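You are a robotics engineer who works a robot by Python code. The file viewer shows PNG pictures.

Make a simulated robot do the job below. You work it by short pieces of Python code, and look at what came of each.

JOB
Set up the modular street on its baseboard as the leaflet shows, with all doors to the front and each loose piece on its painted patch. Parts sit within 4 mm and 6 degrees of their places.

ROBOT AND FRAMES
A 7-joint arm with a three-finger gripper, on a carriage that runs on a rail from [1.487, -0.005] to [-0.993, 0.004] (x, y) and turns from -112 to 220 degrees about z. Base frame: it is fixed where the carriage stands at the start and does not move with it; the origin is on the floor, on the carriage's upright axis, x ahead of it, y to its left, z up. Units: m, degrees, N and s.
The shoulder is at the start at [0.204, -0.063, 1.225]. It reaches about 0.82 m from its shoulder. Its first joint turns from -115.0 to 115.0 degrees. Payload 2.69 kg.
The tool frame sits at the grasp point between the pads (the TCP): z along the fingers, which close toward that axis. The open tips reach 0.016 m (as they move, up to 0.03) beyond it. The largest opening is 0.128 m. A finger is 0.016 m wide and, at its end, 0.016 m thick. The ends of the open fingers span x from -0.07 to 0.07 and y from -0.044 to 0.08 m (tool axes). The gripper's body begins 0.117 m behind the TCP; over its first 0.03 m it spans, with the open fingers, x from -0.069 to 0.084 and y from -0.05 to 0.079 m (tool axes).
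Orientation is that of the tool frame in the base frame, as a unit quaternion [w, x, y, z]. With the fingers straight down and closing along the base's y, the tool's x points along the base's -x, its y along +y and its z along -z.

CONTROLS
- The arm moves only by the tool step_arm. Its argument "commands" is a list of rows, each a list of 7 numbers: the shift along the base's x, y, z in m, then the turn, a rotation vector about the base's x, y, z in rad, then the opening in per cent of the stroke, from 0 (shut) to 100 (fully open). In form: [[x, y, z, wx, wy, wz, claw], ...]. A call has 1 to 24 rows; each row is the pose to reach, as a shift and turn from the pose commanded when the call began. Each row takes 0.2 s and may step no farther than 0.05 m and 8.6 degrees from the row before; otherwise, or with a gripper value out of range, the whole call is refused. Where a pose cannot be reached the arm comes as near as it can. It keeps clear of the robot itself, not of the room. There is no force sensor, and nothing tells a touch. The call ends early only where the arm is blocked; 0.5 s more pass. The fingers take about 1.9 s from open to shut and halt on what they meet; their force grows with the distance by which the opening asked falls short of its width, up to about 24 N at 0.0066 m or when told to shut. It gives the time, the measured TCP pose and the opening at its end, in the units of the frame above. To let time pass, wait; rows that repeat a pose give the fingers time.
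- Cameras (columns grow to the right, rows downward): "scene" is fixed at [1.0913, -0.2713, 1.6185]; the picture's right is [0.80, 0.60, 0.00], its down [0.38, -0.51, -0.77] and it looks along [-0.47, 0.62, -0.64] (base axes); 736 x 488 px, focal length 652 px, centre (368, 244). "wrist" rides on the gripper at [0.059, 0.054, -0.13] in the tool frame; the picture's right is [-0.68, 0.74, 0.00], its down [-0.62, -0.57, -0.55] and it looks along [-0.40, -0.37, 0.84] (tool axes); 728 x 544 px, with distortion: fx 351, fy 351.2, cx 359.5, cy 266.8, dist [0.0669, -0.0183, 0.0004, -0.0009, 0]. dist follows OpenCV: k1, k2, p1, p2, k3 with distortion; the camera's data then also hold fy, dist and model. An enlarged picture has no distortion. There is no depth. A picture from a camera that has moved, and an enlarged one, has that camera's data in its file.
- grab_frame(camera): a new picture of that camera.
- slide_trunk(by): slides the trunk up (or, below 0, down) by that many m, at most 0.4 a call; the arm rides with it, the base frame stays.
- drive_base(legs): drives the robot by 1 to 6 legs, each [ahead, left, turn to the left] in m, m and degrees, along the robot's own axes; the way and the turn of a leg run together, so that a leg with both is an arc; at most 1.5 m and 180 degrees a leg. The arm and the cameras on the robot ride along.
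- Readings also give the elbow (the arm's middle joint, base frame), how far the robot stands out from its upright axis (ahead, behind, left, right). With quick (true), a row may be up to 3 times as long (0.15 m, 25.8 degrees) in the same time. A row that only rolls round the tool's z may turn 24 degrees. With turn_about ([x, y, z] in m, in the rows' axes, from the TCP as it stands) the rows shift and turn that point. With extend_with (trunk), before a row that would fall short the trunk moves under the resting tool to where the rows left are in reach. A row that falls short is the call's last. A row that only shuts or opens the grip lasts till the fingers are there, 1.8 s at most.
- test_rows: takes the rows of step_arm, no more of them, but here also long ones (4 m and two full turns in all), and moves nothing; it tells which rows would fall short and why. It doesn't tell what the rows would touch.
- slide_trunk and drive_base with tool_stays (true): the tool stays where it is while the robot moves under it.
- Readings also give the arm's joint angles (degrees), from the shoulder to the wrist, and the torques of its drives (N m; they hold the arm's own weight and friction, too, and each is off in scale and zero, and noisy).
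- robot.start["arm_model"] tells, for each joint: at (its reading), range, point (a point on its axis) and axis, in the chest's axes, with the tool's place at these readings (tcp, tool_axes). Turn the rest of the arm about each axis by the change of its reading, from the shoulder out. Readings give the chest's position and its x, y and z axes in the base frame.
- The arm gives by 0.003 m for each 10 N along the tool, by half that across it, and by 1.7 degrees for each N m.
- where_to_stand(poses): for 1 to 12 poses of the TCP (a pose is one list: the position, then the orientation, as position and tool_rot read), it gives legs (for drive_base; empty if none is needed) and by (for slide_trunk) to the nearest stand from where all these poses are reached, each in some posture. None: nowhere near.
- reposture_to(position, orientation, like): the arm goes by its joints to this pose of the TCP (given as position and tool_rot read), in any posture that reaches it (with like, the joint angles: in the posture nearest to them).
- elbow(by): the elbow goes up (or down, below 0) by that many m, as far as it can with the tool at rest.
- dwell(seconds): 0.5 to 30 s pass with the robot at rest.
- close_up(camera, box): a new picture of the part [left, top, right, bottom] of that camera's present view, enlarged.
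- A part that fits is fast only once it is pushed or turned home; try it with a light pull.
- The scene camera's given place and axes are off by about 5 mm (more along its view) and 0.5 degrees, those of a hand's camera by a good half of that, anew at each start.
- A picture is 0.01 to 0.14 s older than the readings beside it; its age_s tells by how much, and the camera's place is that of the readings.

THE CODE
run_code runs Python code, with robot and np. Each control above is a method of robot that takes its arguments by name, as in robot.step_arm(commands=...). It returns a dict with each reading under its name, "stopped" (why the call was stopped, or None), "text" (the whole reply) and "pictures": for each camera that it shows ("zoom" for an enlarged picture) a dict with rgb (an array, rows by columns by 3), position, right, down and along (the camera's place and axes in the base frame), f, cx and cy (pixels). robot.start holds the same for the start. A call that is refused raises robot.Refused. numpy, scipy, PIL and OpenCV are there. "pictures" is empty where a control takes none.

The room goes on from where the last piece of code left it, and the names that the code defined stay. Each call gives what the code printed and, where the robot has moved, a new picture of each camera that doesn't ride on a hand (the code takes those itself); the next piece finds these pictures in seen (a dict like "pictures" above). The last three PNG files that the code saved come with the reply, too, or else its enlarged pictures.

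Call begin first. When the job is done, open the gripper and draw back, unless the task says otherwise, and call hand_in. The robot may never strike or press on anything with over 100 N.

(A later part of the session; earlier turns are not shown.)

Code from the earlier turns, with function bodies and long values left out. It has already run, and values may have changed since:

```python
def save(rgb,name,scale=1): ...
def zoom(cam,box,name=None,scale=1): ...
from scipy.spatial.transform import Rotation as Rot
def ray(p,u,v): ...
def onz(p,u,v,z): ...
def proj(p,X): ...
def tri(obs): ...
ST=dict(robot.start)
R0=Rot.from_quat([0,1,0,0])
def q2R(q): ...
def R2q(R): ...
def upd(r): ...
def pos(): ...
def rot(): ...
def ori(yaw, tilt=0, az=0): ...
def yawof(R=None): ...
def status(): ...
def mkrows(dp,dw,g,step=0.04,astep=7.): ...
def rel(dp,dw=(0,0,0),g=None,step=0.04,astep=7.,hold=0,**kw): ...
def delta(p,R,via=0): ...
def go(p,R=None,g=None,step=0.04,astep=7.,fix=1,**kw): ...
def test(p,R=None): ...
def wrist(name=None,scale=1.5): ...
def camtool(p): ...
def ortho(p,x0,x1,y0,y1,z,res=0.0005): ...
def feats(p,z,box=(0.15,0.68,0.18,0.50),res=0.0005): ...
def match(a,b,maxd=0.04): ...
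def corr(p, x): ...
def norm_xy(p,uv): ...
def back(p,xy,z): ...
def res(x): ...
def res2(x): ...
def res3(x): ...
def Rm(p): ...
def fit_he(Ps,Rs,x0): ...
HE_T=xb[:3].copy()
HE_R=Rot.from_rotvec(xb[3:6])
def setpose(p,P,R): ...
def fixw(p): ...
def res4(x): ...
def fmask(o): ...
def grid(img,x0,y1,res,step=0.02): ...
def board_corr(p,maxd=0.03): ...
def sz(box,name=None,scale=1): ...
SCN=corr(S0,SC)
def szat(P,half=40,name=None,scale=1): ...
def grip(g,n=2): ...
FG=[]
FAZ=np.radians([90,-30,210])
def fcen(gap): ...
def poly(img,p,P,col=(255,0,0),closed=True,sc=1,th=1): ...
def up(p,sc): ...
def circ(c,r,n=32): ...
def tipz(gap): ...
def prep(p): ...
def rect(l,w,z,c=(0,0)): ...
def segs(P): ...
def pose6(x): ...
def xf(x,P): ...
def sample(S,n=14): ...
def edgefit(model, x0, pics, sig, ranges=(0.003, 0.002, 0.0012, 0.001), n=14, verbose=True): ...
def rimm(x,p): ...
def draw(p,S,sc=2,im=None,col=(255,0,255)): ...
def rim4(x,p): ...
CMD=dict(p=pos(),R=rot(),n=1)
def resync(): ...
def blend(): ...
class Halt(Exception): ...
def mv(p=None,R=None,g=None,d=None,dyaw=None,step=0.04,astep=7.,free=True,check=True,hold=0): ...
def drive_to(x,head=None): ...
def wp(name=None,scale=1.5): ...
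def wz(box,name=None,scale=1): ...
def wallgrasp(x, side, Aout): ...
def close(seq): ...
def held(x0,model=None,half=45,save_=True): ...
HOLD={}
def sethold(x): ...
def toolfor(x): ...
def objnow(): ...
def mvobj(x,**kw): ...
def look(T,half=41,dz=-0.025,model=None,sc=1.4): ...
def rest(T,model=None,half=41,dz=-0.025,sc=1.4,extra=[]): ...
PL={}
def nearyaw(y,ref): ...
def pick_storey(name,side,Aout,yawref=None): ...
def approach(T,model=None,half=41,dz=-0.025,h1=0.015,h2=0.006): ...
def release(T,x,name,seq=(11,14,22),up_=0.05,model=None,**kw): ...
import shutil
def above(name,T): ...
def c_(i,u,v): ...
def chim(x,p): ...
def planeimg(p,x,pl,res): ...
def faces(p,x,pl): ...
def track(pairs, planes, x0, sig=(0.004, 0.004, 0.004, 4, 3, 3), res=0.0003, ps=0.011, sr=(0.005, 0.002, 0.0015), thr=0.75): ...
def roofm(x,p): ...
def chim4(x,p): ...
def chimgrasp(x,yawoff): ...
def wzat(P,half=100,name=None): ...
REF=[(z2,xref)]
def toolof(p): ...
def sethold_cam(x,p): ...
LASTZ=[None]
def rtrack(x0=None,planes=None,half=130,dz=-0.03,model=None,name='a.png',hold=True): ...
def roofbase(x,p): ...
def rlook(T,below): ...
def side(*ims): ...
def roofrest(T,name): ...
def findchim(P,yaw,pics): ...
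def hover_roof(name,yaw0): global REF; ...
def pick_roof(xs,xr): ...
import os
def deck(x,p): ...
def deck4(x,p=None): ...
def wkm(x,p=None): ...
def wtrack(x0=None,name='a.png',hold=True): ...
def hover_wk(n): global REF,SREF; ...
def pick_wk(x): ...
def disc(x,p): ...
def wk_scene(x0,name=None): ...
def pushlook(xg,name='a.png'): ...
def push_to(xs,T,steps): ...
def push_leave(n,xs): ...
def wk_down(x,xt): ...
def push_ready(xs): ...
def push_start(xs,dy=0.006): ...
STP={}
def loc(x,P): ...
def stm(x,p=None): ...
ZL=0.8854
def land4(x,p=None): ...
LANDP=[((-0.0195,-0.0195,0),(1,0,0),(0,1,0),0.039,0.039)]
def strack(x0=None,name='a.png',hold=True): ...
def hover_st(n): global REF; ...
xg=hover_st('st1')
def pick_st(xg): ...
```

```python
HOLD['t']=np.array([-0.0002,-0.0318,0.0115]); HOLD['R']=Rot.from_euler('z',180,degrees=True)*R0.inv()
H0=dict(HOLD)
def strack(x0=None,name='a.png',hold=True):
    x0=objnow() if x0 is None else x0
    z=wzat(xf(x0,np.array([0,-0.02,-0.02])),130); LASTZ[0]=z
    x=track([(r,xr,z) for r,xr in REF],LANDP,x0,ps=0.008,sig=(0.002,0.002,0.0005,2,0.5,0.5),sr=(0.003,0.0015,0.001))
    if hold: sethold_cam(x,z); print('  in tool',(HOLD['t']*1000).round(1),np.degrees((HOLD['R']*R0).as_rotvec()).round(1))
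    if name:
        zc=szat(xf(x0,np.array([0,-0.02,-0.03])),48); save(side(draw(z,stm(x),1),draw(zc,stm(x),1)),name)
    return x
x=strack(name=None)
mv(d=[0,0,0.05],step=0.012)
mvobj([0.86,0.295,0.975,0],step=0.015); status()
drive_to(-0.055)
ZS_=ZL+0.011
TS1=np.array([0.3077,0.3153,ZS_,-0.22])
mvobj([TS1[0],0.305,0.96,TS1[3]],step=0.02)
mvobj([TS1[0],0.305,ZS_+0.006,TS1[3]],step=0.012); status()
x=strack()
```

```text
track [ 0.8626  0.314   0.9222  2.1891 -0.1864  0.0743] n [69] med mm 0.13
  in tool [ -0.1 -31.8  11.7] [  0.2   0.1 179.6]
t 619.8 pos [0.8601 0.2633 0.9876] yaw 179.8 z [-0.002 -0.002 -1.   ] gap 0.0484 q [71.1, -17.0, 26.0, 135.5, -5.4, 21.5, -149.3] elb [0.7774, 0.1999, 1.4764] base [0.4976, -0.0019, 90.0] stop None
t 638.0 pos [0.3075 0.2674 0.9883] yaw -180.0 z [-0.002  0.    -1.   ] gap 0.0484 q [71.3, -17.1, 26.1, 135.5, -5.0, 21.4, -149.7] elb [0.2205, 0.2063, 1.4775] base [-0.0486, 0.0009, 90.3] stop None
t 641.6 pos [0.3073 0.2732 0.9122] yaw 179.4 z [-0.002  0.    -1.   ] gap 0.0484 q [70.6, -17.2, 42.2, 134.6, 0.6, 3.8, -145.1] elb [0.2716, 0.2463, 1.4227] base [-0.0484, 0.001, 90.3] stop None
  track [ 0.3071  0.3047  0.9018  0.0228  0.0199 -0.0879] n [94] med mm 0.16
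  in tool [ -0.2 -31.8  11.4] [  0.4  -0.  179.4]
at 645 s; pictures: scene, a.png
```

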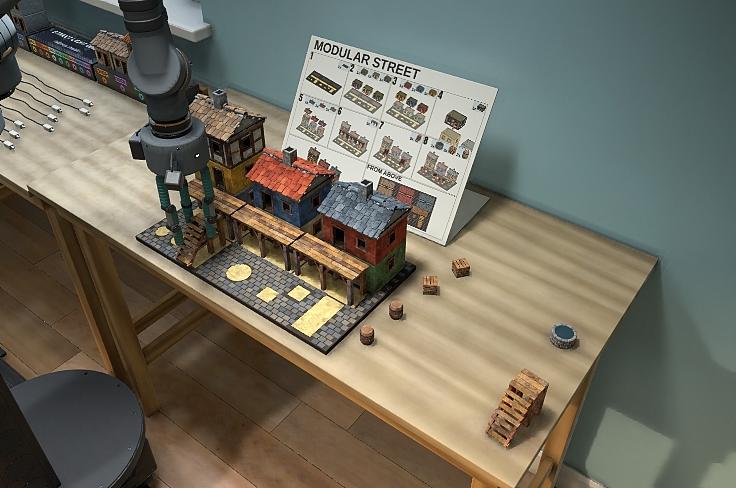

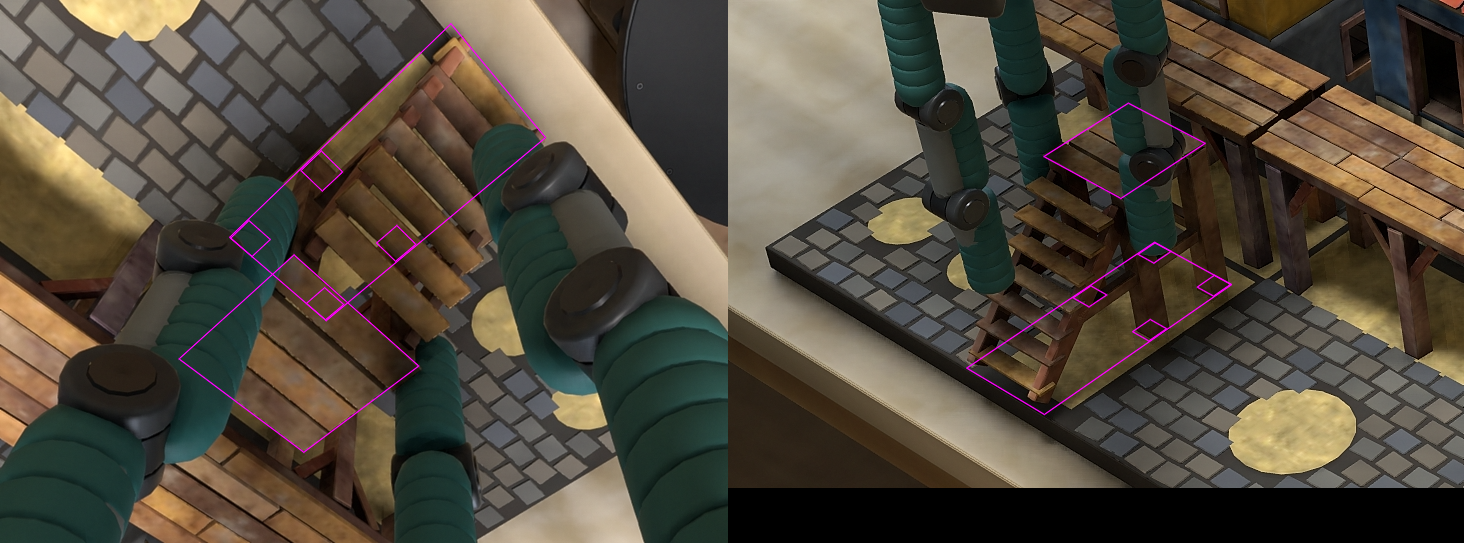

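```python
def st_down(T):
    mvobj([T[0],T[1],T[2]+0.003,T[3]],step=0.004)
    x=strack(name=None); e=T[:2]-x[:2]
    mv(d=[0.6*e[0],0.6*e[1],0],free=False)
    mv(d=[0,0,-0.0032],step=0.0015,free=False); status()
    x=strack(); print('  err mm',((x[:3]-T[:3])*1000).round(1),'yaw %.1f'%(x[3]-T[3]),'tilt',x[4:].round(1)); return x
def st_release(T,n):
    close([36,40,46])
    mv(d=[0,0,0.04],step=0.01); grip(70)
    z=wzat(xf(T,np.array([0,-0.02,-0.02])),130); zc=szat(xf(T,np.array([0,-0.02,-0.03])),48)
    x=edgefit(land4,T,[z,zc],[0.002,0.002,0.001,2],ranges=(0.002,0.0012,0.001)); PL[n]=x
    print('  err mm',((x[:3]-T[:3])*1000).round(1),'yaw %.1f'%(x[3]-T[3]))
    save(side(draw(z,stm(x),1),draw(zc,stm(x),1)),'b.png')
x=st_down(TS1)
if np.abs(x[:3]-TS1[:3]).max()<0.002: st_release(TS1,'s1')
```

```text
track [ 0.3093  0.3154  0.8989 -0.5572  0.0501 -0.1688] n [93] med mm 0.16
  in tool [ -0.  -31.8  11.3] [  0.5  -0.1 179.5]
t 652.4 pos [0.3066 0.283  0.9074] yaw 179.0 z [-0.002  0.    -1.   ] gap 0.0484 q [69.4, -17.2, 43.5, 133.0, 0.4, 4.2, -143.5] elb [0.2695, 0.2558, 1.4245] base [-0.0484, 0.001, 90.3] stop None
  track [ 0.3069  0.315   0.8968 -0.5657 -0.1136 -0.1108] n [93] med mm 0.13
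  in tool [ -0.1 -31.8  11.6] [  0.5   0.1 179.5]
  err mm [-0.8 -0.3  0.4] yaw -0.3 tilt [-0.1 -0.1]
gaps [0.0495, 0.0514, 0.0594]
  fit [ 0.3072  0.3154  0.8968 -0.7683] n [47, 43] med mm 0.15
  err mm [-0.5  0.1  0.4] yaw -0.5
at 661 s; pictures: scene, a.png, b.png
```

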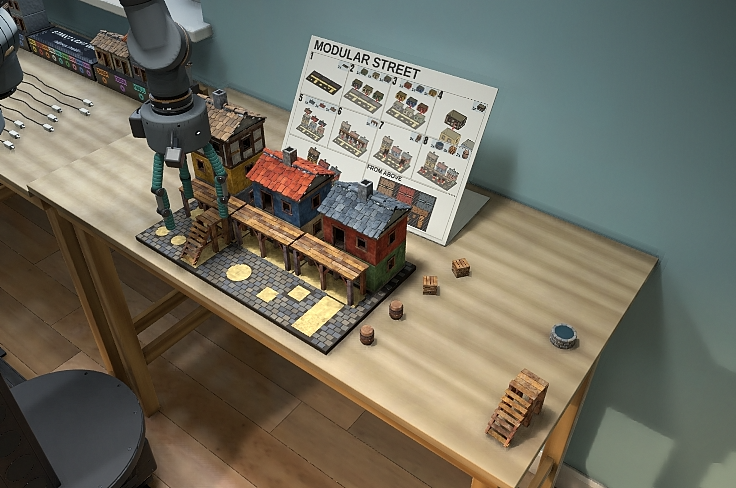

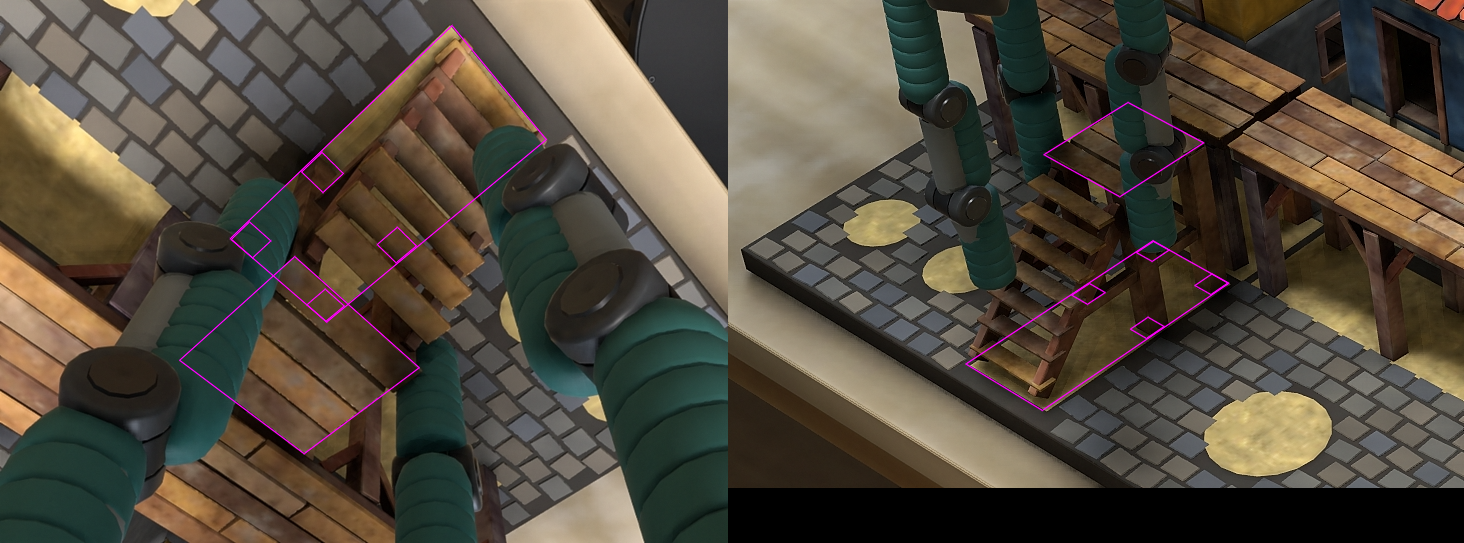

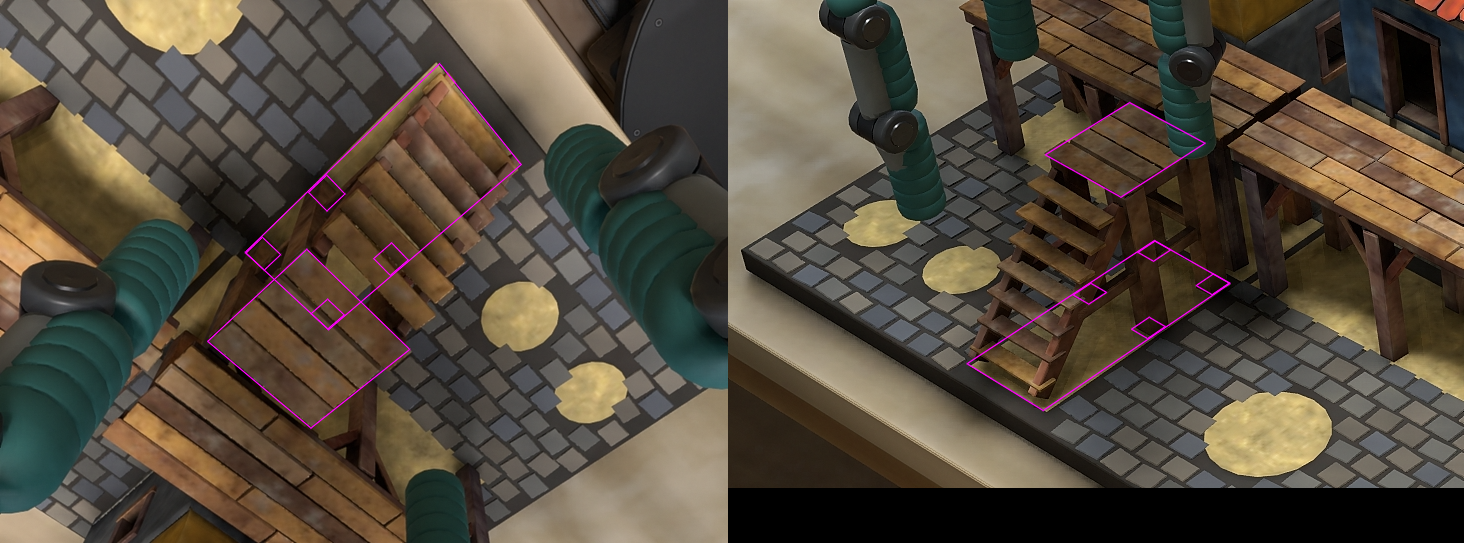

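```python
mv([0.31,0.28,1.0],g=60)
drive_to(0.56)
xg=hover_st('st2'); shutil.copy('a.png','b.png')
xh=pick_st(xg)
```

```text
t 665.6 pos [0.9198 0.2773 1.0007] yaw 179.0 z [-0.002  0.    -1.   ] gap 0.0772 q [69.8, -16.9, 24.2, 132.8, -6.5, 26.7, -148.8] elb [0.8246, 0.2038, 1.4827] base [0.5569, 0.0, 90.4] stop None
t 667.6 pos [0.927  0.2973 0.9342] yaw 174.4 z [-0.004   0.0002 -1.    ] gap 0.0894 q [67.6, -15.6, 38.9, 129.5, -2.5, 13.6, -140.5] elb [0.8623, 0.2477, 1.4354] base [0.5574, 0.0, 90.4] stop None
  fit [ 0.9299  0.3278  0.8854 -5.798 ] n [53] med mm 0.11
t 670.2 pos [0.9265 0.296  0.8963] yaw 174.3 z [-0.004   0.0002 -1.    ] gap 0.0571 q [67.7, -15.8, 46.8, 128.4, 0.6, 5.7, -139.6] elb [0.8853, 0.2611, 1.4043] base [0.5574, 0.0, 90.4] stop None
gaps [0.0519, 0.0499, 0.0486, 0.0482]
t 682.9 pos [0.9283 0.297  0.9045] yaw 174.3 z [ 0.0037 -0.0062 -1.    ] gap 0.0482 q [66.7, -14.8, 45.2, 128.9, -4.7, 7.0, -135.0] elb [0.8814, 0.2624, 1.4116] base [0.5574, 0.0, 90.4] stop None
  track [ 0.9314  0.3284  0.8933 -6.2564  0.0145 -0.0438] n [88] med mm 0.13
  in tool [  0.4 -31.8  10.8] [   0.1    0.5 -179.5]
at 686 s; pictures: scene, b.png, a.png
```

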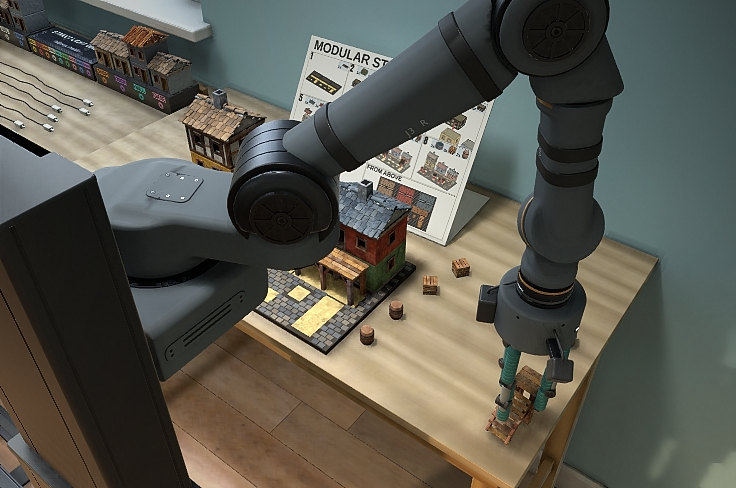

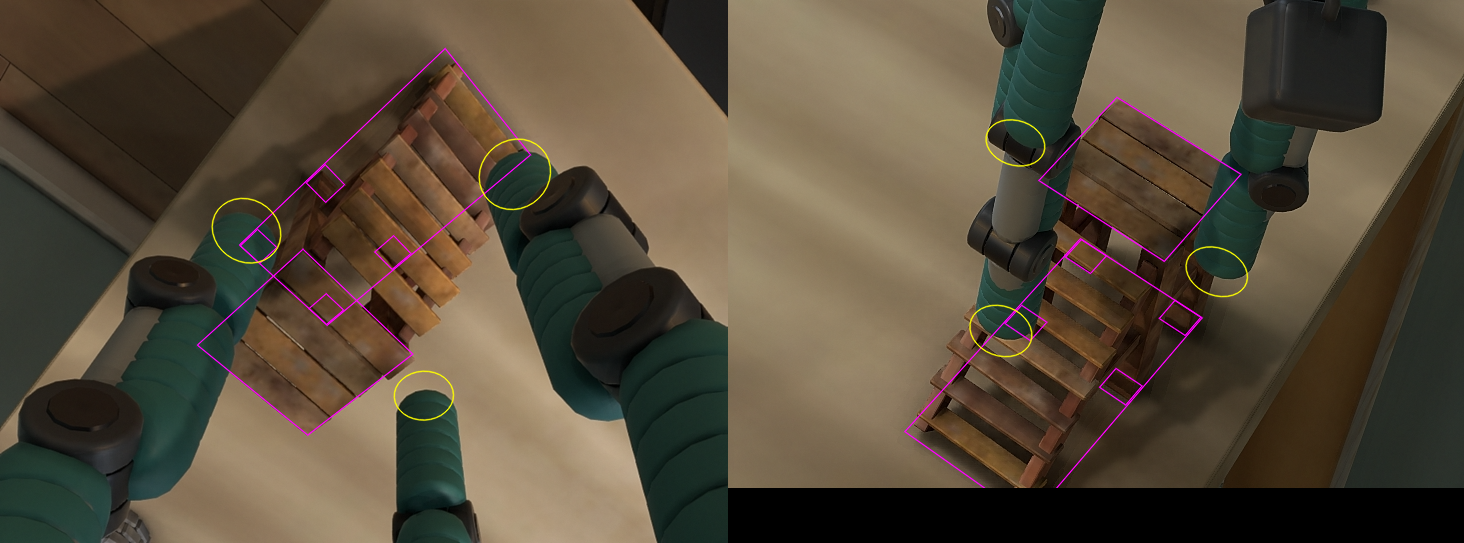

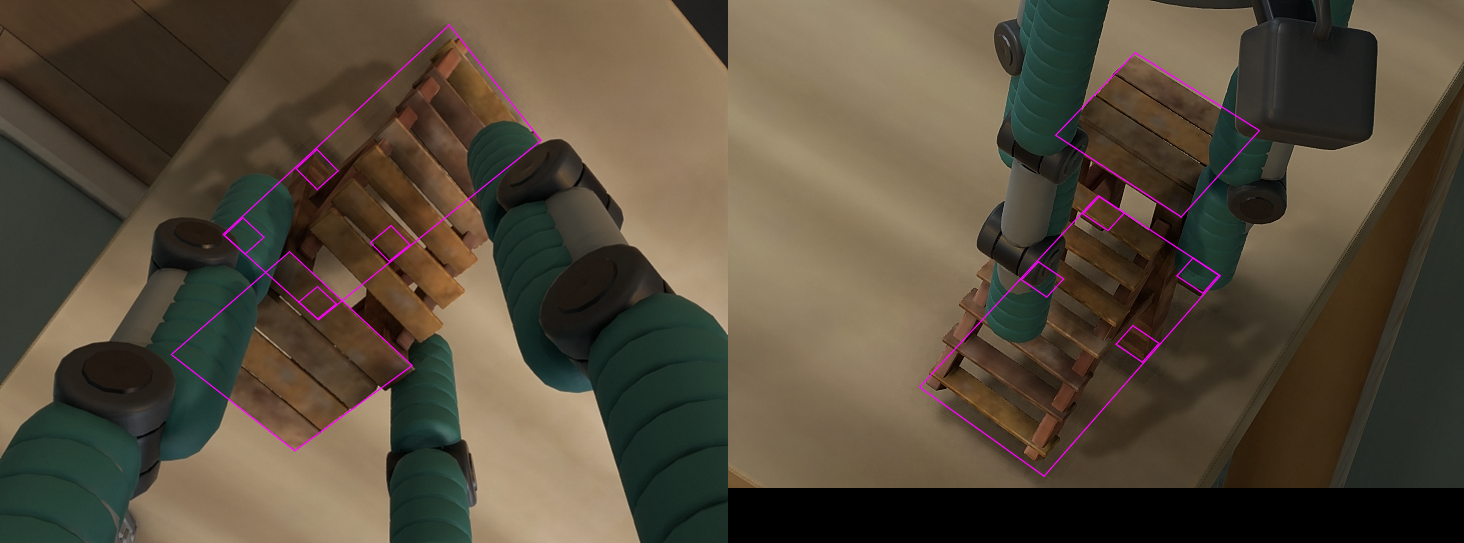

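```python
mv(d=[0,0,0.08],step=0.012)
mvobj([0.925,0.298,0.975,0],step=0.015); status()
drive_to(0.215)
TS2=np.array([0.5778,0.3142,ZS_,-0.22])
mvobj([TS2[0],0.303,0.96,TS2[3]],step=0.02)
mvobj([TS2[0],0.303,ZS_+0.006,TS2[3]],step=0.012); status()
x=strack(name=None)
if np.abs(x[:2]-[TS2[0],0.303]).max()>0.003 or np.abs(x[4:]).max()>1.5: raise Halt('check')
x=st_down(TS2)
if np.abs(x[:3]-TS2[:3]).max()<0.002: st_release(TS2,'s2'); os.remove('a.png')
```

```text
t 692.2 pos [0.9247 0.266  0.9864] yaw -179.3 z [ 0.004 -0.004 -1.   ] gap 0.0482 q [70.8, -16.4, 26.7, 134.3, -6.3, 22.0, -149.7] elb [0.8368, 0.202, 1.4755] base [0.5574, 0.0, 90.4] stop None
t 705.1 pos [0.5834 0.2681 0.9859] yaw -179.2 z [ 0.004 -0.004 -1.   ] gap 0.0482 q [70.8, -16.3, 26.7, 134.3, -6.4, 22.0, -149.6] elb [0.4922, 0.2031, 1.4759] base [0.2182, -0.0021, 90.2] stop None
t 708.6 pos [0.5774 0.2713 0.9131] yaw -179.8 z [ 0.002 -0.006 -1.   ] gap 0.0482 q [69.5, -15.6, 42.1, 134.7, -5.9, 3.8, -139.8] elb [0.5408, 0.2463, 1.4236] base [0.2181, -0.0021, 90.2] stop None
  track [ 0.5772  0.303   0.903  -0.2441 -0.1524 -0.0511] n [93] med mm 0.15
  in tool [  0.4 -31.8  10.7] [   0.     0.2 -179.5]
  track [ 0.5776  0.3139  0.9007 -0.3973  0.0802 -0.0485] n [88] med mm 0.15
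  in tool [  0.4 -31.7  10.5] [  -0.     0.6 -179.4]
t 716.8 pos [0.577  0.2817 0.9084] yaw -179.8 z [ 0.002 -0.006 -1.   ] gap 0.0482 q [68.5, -15.8, 43.6, 133.0, -5.6, 4.2, -139.2] elb [0.5414, 0.2533, 1.4178] base [0.2181, -0.0021, 90.2] stop None
  track [ 0.5778  0.3136  0.898  -0.2374  0.0828  0.1966] n [91] med mm 0.15
  in tool [  0.5 -31.8  10.5] [   0.4    0.5 -179.5]
  err mm [ 0.  -0.6  1.6] yaw -0.0 tilt [0.1 0.2]
gaps [0.0487, 0.0505, 0.0589]
  fit [0.5773 0.313  0.8984 0.0466] n [44, 50] med mm 0.24
  err mm [-0.5 -1.2  2. ] yaw 0.3
at 725 s; pictures: scene, b.png
```

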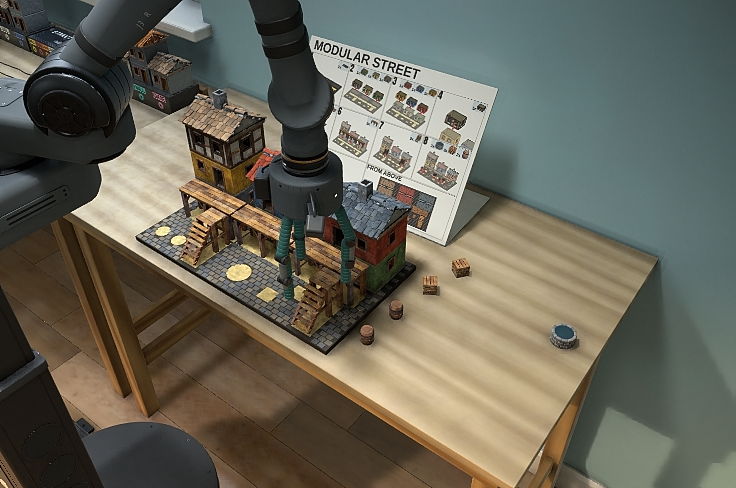

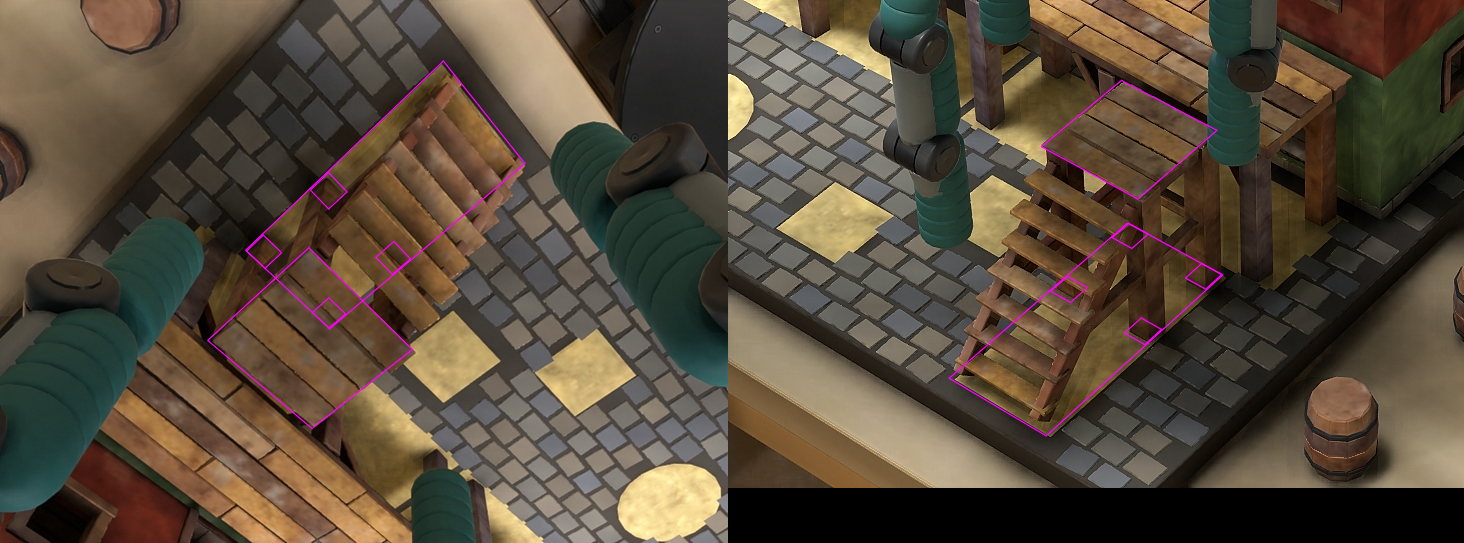

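```python
g_,gap,ps,pw,P,R=FG[2]; P=np.array([0.6205,0.150,1.150]); R=ori(127)
pw=setpose(pw,P+R.apply(HE_T),R*HE_R)
def tl(X): return (R.inv().apply(X-P)*1000).round(1)
k=1/0.7
print(gap,tipz(gap))
print('A low',tl(tri([(ps,257,312),(pw,(1329-1019)*k,117*k)])[0]),'A up',tl(tri([(ps,238,226),(pw,(1356-1019)*k,153*k)])[0]))
def knuck(gap,ko=(0.0065,0.0075),kz=(0.036,0.075),kr=0.0075,kh=0.0105):
    out=[]
    for a in FAZ:
        e=np.array([np.cos(a),np.sin(a),0]); t=np.array([-np.sin(a),np.cos(a),0]); r=gap/2+0.008
        for o,z in zip(ko,kz):
            for s in(-1,1):
                b=np.linspace(0,2*np.pi,20,endpoint=False)
                out.append(e*(r+o)+t*s*kh+[0,0,tipz(gap)-z]+kr*(np.outer(np.cos(b),e)+np.outer(np.sin(b),[0,0,1])))
    return out
ims=[]
for p in(ps,pw):
    im=up(p,2)
    for C in knuck(gap): poly(im,p,P+R.apply(C)+(np.array([-0.0008,-0.0006,0.0012]) if p is ps else 0),(255,255,0),sc=2)
    ims.append(im)
save(side(ims[0][300:950,380:1020],ims[1][250:950,280:1100]),'a.png')
mv([0.58,0.28,1.0],g=60); mv([0.60,0.28,1.0],ori(130),g=100)
ZLO=[szat([0.675,0.335,0.835],41),szat([0.695,0.50,0.835],41),szat([0.918,0.495,0.83],41)]
save(side(*[z['rgb'][:,100:636] for z in ZLO]),'b.png')
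```

```text
0.0639 0.029390347146960455
A low [  9.5  47.4 -13.3] A up [  9.7  48.8 -54.7]
at 728 s; pictures: scene, a.png, b.png
```

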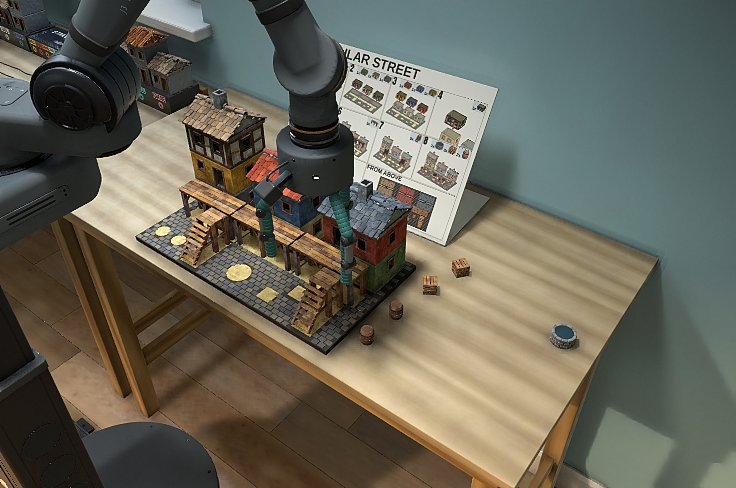

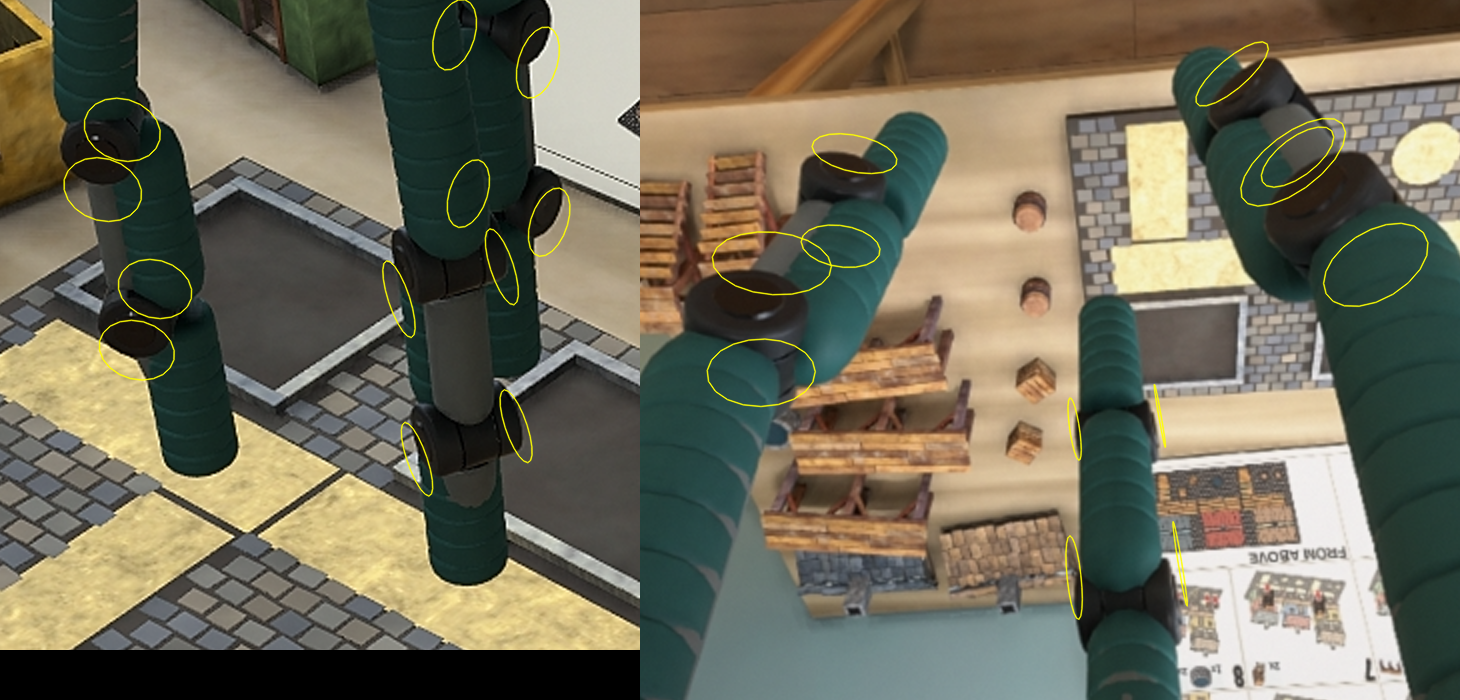

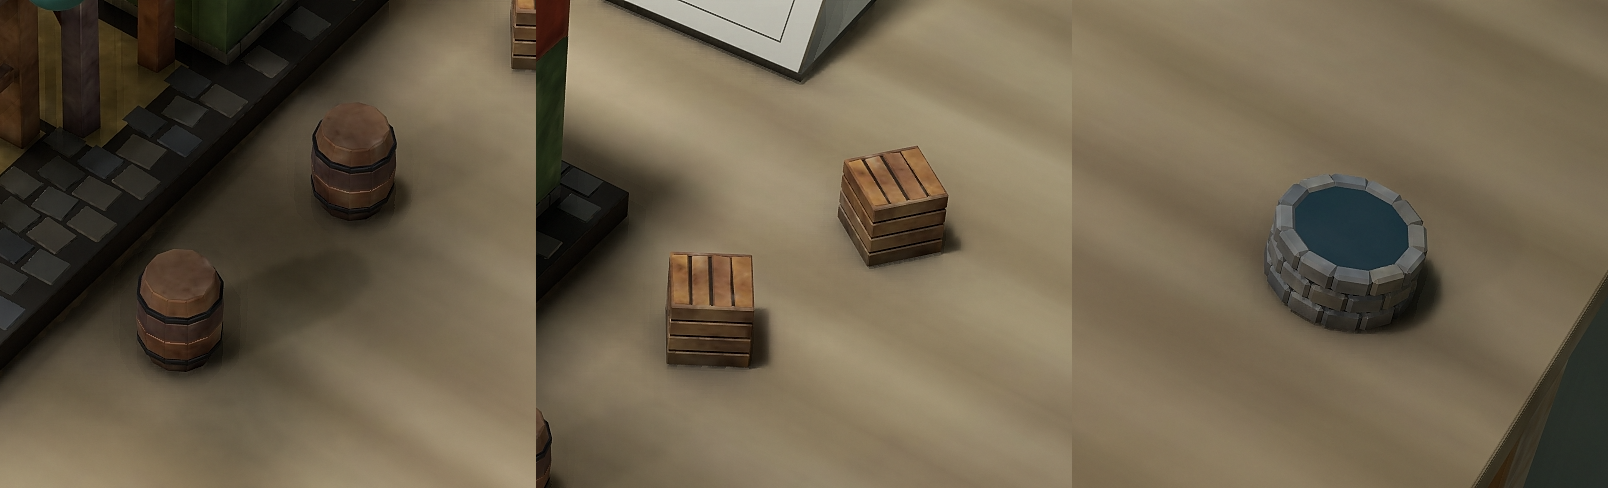

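```python
mv([0.62,0.30,1.09]); mv([0.60,0.50,1.09],ori(140)); status()
w=wp()
c=tri([(SCN,402,205),(w,*proj(w,[0.52,0.605,0.87])[0])])[0]
z=wzat([0.515,0.60,0.865],62)
save(np.rot90(z['rgb'],2),'a.png',1.8)
```

```text
t 730.6 pos [0.6013 0.4994 1.0899] yaw 140.1 z [-0.0007 -0.0019 -1.    ] gap 0.1279 q [48.2, -9.2, 38.1, 77.5, -21.4, 76.1, -110.2] elb [0.4589, 0.3253, 1.44] base [0.2181, -0.0021, 90.2] stop None
at 731 s; pictures: scene, a.png
```

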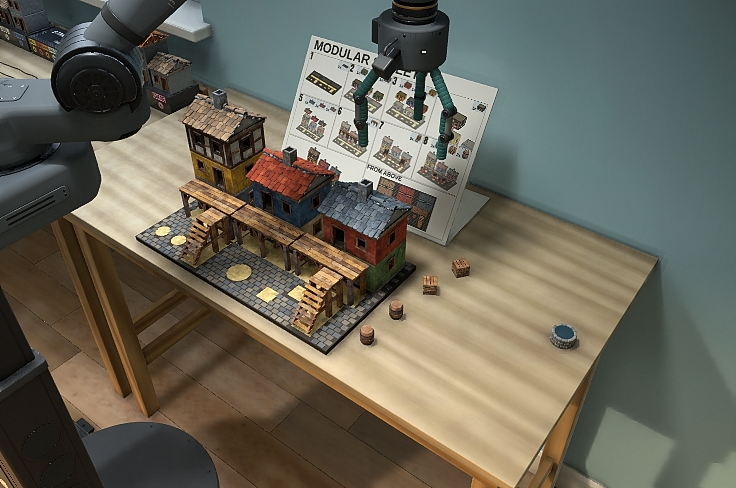

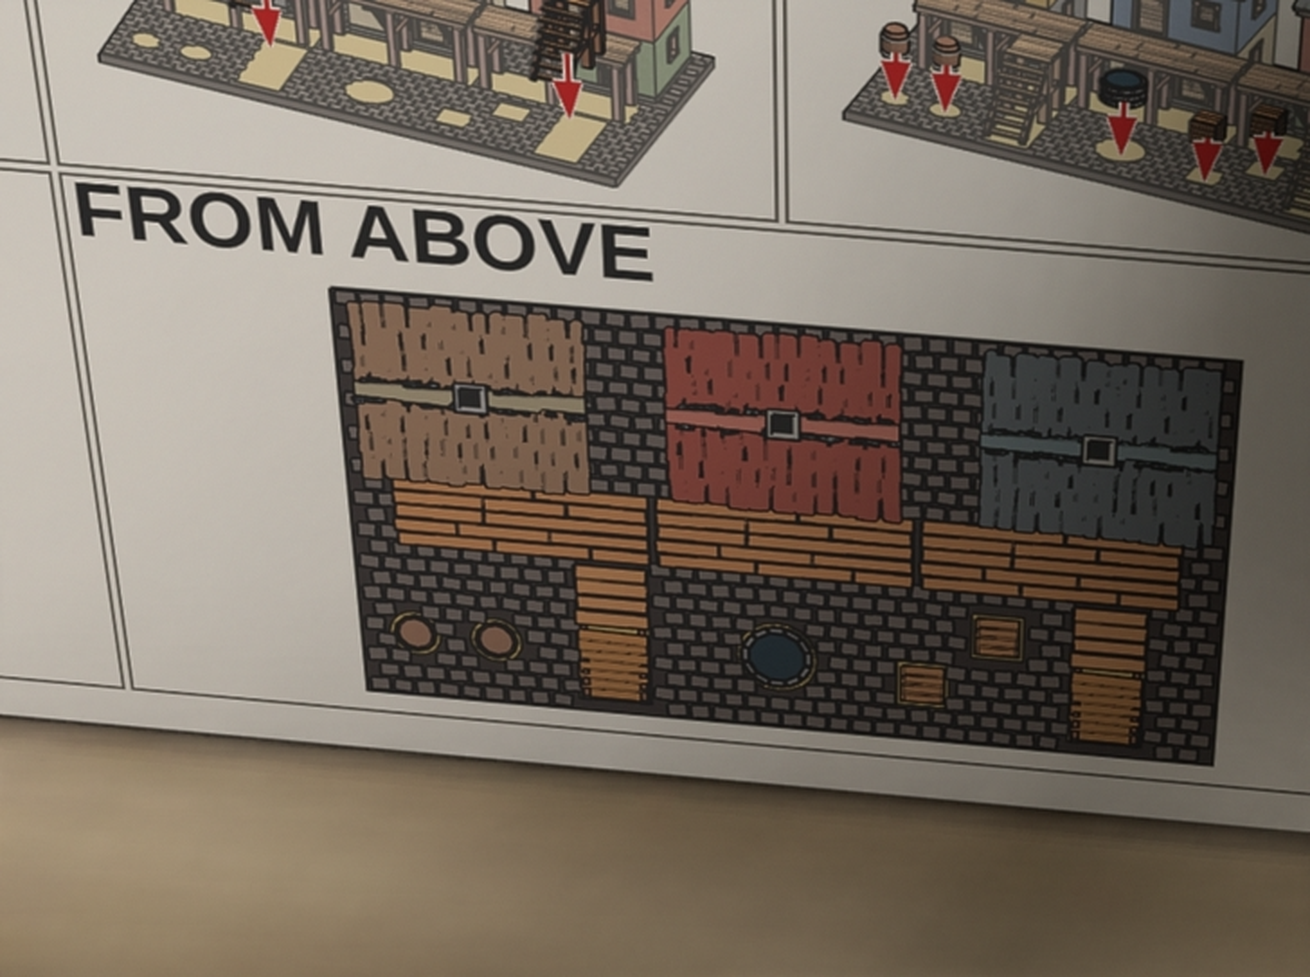

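```python
mv([0.70,0.45,1.09]); drive_to(0.33); mv([0.745,0.45,1.0],ori(150))
LO=[]
for P,y,c in [([0.75,0.47,0.95],190,[0.695,0.50,0.84]),([0.72,0.44,0.95],130,[0.695,0.50,0.84]),([0.72,0.30,0.95],130,[0.675,0.335,0.84]),([0.74,0.33,0.95],185,[0.675,0.335,0.84])]:
    mv(P,ori(y),g=80); status(); LO.append(wzat(c,110))
O=[grid(ortho(p,0.65,0.74,0.43,0.57,0.8445,0.0003),0.65,0.57,0.0003,0.01) for p in LO[:2]+[ZLO[1]]]+[grid(ortho(p,0.64,0.71,0.265,0.405,0.851,0.0003),0.64,0.405,0.0003,0.01) for p in LO[2:]+[ZLO[0]]]
save(side(*O),'a.png')
```

```text
t 733.6 pos [0.8117 0.4472 1.0904] yaw 140.1 z [ 0.  0. -1.] gap 0.1279 q [54.7, -4.3, 46.6, 60.8, -25.1, 86.4, -125.3] elb [0.6335, 0.2987, 1.4044] base [0.3263, -0.0044, 90.3] stop None
t 736.5 pos [0.7508 0.4701 0.9491] yaw -169.9 z [-0.002  -0.0002 -1.    ] gap 0.1018 q [55.8, -13.4, 53.8, 83.4, -13.1, 50.0, -155.5] elb [0.6255, 0.3358, 1.3758] base [0.3266, -0.0044, 90.3] stop None
t 738.6 pos [0.7186 0.4427 0.9491] yaw 129.6 z [ 0.0063 -0.0007 -1.    ] gap 0.1018 q [49.6, -5.4, 46.8, 100.1, -10.2, 38.2, -93.2] elb [0.6061, 0.329, 1.407] base [0.3265, -0.0044, 90.3] stop None
t 739.9 pos [0.72   0.3005 0.9491] yaw 129.9 z [-0.0046  0.0044 -1.    ] gap 0.1018 q [60.6, -2.6, 37.3, 125.6, -3.8, 19.8, -103.9] elb [0.6338, 0.2464, 1.443] base [0.3266, -0.0044, 90.3] stop None
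t 741.9 pos [0.7389 0.3306 0.9509] yaw -174.7 z [-0.0017 -0.0061 -1.    ] gap 0.1018 q [65.8, -13.3, 40.7, 115.6, -7.3, 27.6, -154.3] elb [0.6411, 0.254, 1.4295] base [0.3265, -0.0044, 90.3] stop None
at 742 s; pictures: scene, a.png
```

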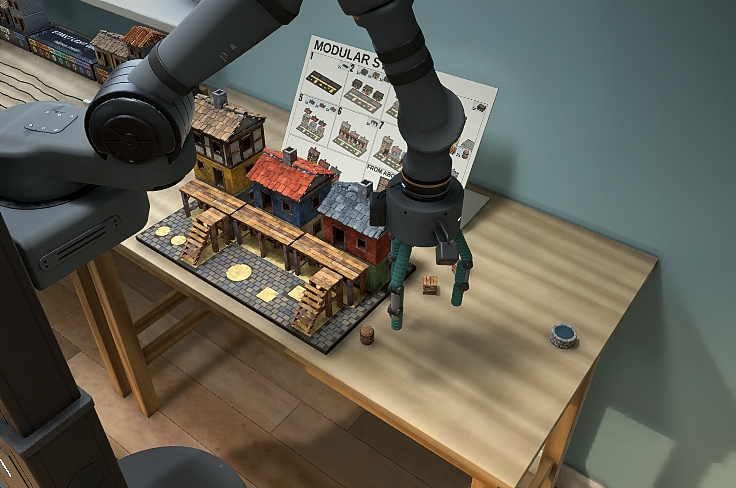

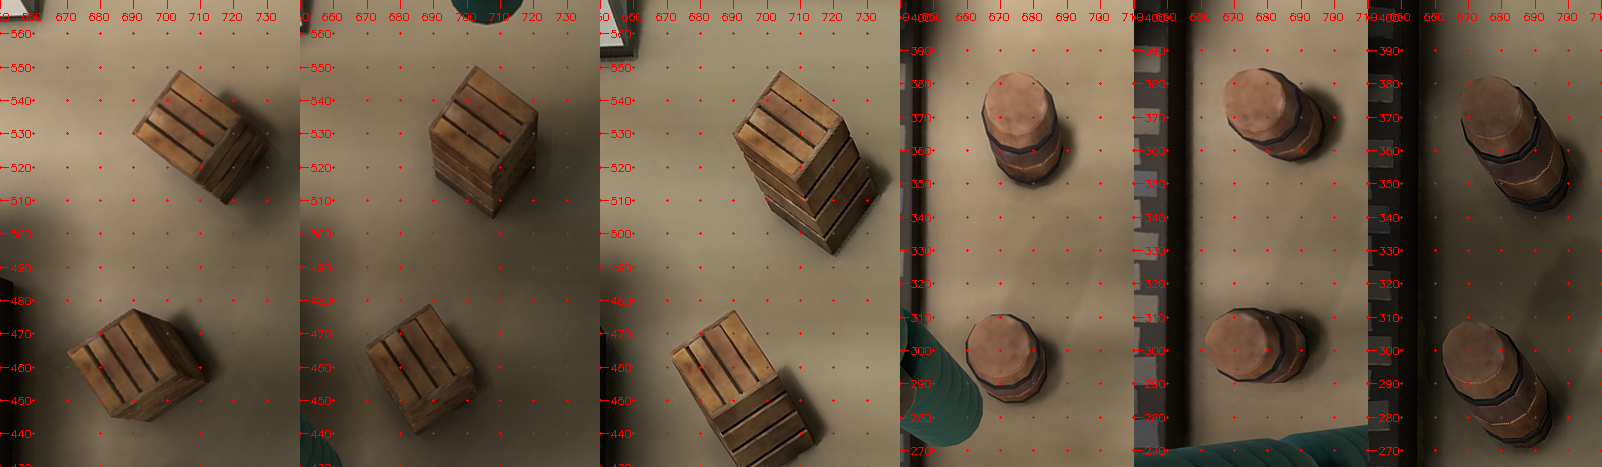

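```python
CR={}
for n,x0 in [('A',[0.687,0.4615,0.8445,123]),('B',[0.7062,0.5325,0.8445,143])]:
    CR[n]=edgefit(deck,x0+[0.0233,0.0233],LO[:2]+[ZLO[1]],[0.002,0.002,0.002,3,0.001,0.001],ranges=(0.0012,0.0008,0.0006))
def topdisc(x,p): return segs(circ(x[:3],x[3],12))
BA={}
for n,x0 in [('1',[0.676,0.3735,0.851,0.0095]),('2',[0.6712,0.3005,0.851,0.0095])]:
    BA[n]=edgefit(topdisc,x0,LO[2:]+[ZLO[0]],[0.002,0.002,0.002,0.001],ranges=(0.0012,0.0008),n=3)
zc=szat(pos()+[0,0,0.12],70); im=up(zc,2)
for z,r in((-0.117,0.05),(-0.147,0.05),(-0.175,0.05)):
    poly(im,zc,CMD['p']+CMD['R'].apply(circ([0,0,z],r)),(255,255,0),sc=2)
for z in(-0.135,-0.17): poly(im,zc,CMD['p']+CMD['R'].apply(rect(0.02,0.04,z,(-0.059,0))),(0,255,255),sc=2)
save(im,'a.png',0.7)
print('leaflet corners',onz(SCN,445,245,0.822),onz(SCN,490,196,0.822))
```

```text
fit [  0.6864   0.4615   0.8439 123.7168   0.024    0.0235] n [56, 46, 51] med mm 0.14
  fit [  0.706    0.5327   0.8444 142.7312   0.0238   0.0241] n [56, 52, 54] med mm 0.18
  fit [0.6741 0.3763 0.8476 0.0097] n [36, 36, 31] med mm 0.15
  fit [0.6712 0.3007 0.8499 0.01  ] n [21, 27, 28] med mm 0.22
leaflet corners [0.6436 0.5825 0.822 ] [0.6343 0.7755 0.822 ]
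at 742 s; pictures: a.png
```

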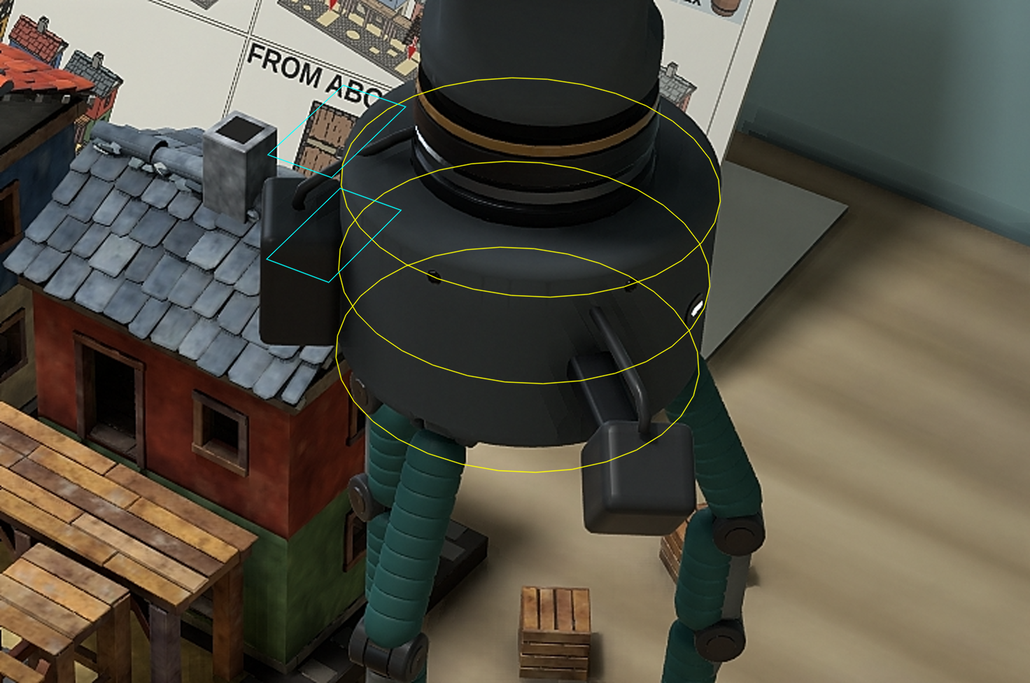

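```python
ZK=0.8443
def crt(x,p=None): return segs(xf(x,rect(0.0238,0.0238,0)))
def crm(x,p=None): return crt(x)+segs(xf(x,rect(0.0238,0.0238,-0.0235)))
def crlook(x0,name='a.png',scene=True,hold=False,sz_=0.00001):
    x0=np.array(x0[:4]); z=wzat(x0[:3]-[0,0,0.008],60); zc=szat(x0[:3]-[0,0,0.005],41)
    x=edgefit(crt,x0,[z],[0.002,0.002,sz_,4],ranges=(0.002,0.0012,0.0007))
    if hold: sethold_cam(x,z); print('  in tool',(HOLD['t']*1000).round(1))
    if name: save(side(draw(z,crm(x),1),draw(zc,crm(x),1)),name)
    return x
def pick_crate(n,azfree,psi):
    x=np.r_[CR[n][:2],ZK,CR[n][3]]; a=np.radians(x[3]+azfree); e=np.array([np.cos(a),np.sin(a)])*0.01155
    mv([x[0]+e[0],x[1]+e[1],0.95],ori(x[3]+psi),g=50)
    mv(d=[0,0,-0.055],step=0.015); status()
    xr=crlook(x,'b.png'); x=0.5*(x+xr); a=np.radians(x[3]+azfree); e=np.array([np.cos(a),np.sin(a)])*0.01155
    mv([x[0]+e[0],x[1]+e[1],0.88],ori(x[3]+psi),g=31); grip(31)
    mv([x[0]+e[0],x[1]+e[1],0.855],step=0.006); status()
    close([27,24,21,17])
    if not 0.026<ST['finger_gap']<0.033: raise Halt('gap')
    mv(d=[0,0,0.02],step=0.006)
    return crlook(x+[0,0,0.02,0],hold=True)
mv([0.74,0.42,0.97],ori(160))
xh=pick_crate('B',90,0)
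```

```text
t 746.2 pos [0.6995 0.5243 0.8951] yaw 142.7 z [-0.0063  0.     -1.    ] gap 0.0641 q [44.4, -7.3, 62.1, 80.1, -10.9, 44.1, -101.4] elb [0.5991, 0.3907, 1.3385] base [0.3266, -0.0044, 90.3] stop None
  fit [  0.7066   0.5328   0.8443 143.2545] n [56] med mm 0.13
t 749.5 pos [0.6989 0.5224 0.8555] yaw 143.0 z [ 0.0025  0.0013 -1.    ] gap 0.0402 q [44.0, -7.0, 68.0, 78.2, -10.2, 39.2, -99.7] elb [0.6038, 0.3948, 1.3089] base [0.3266, -0.0044, 90.3] stop None
gaps [0.0349, 0.031, 0.0293, 0.0282]
  fit [  0.7065   0.5323   0.8643 143.8652] n [36] med mm 0.18
  in tool [  0.4 -11.9  10.8]
at 760 s; pictures: scene, b.png, a.png
```

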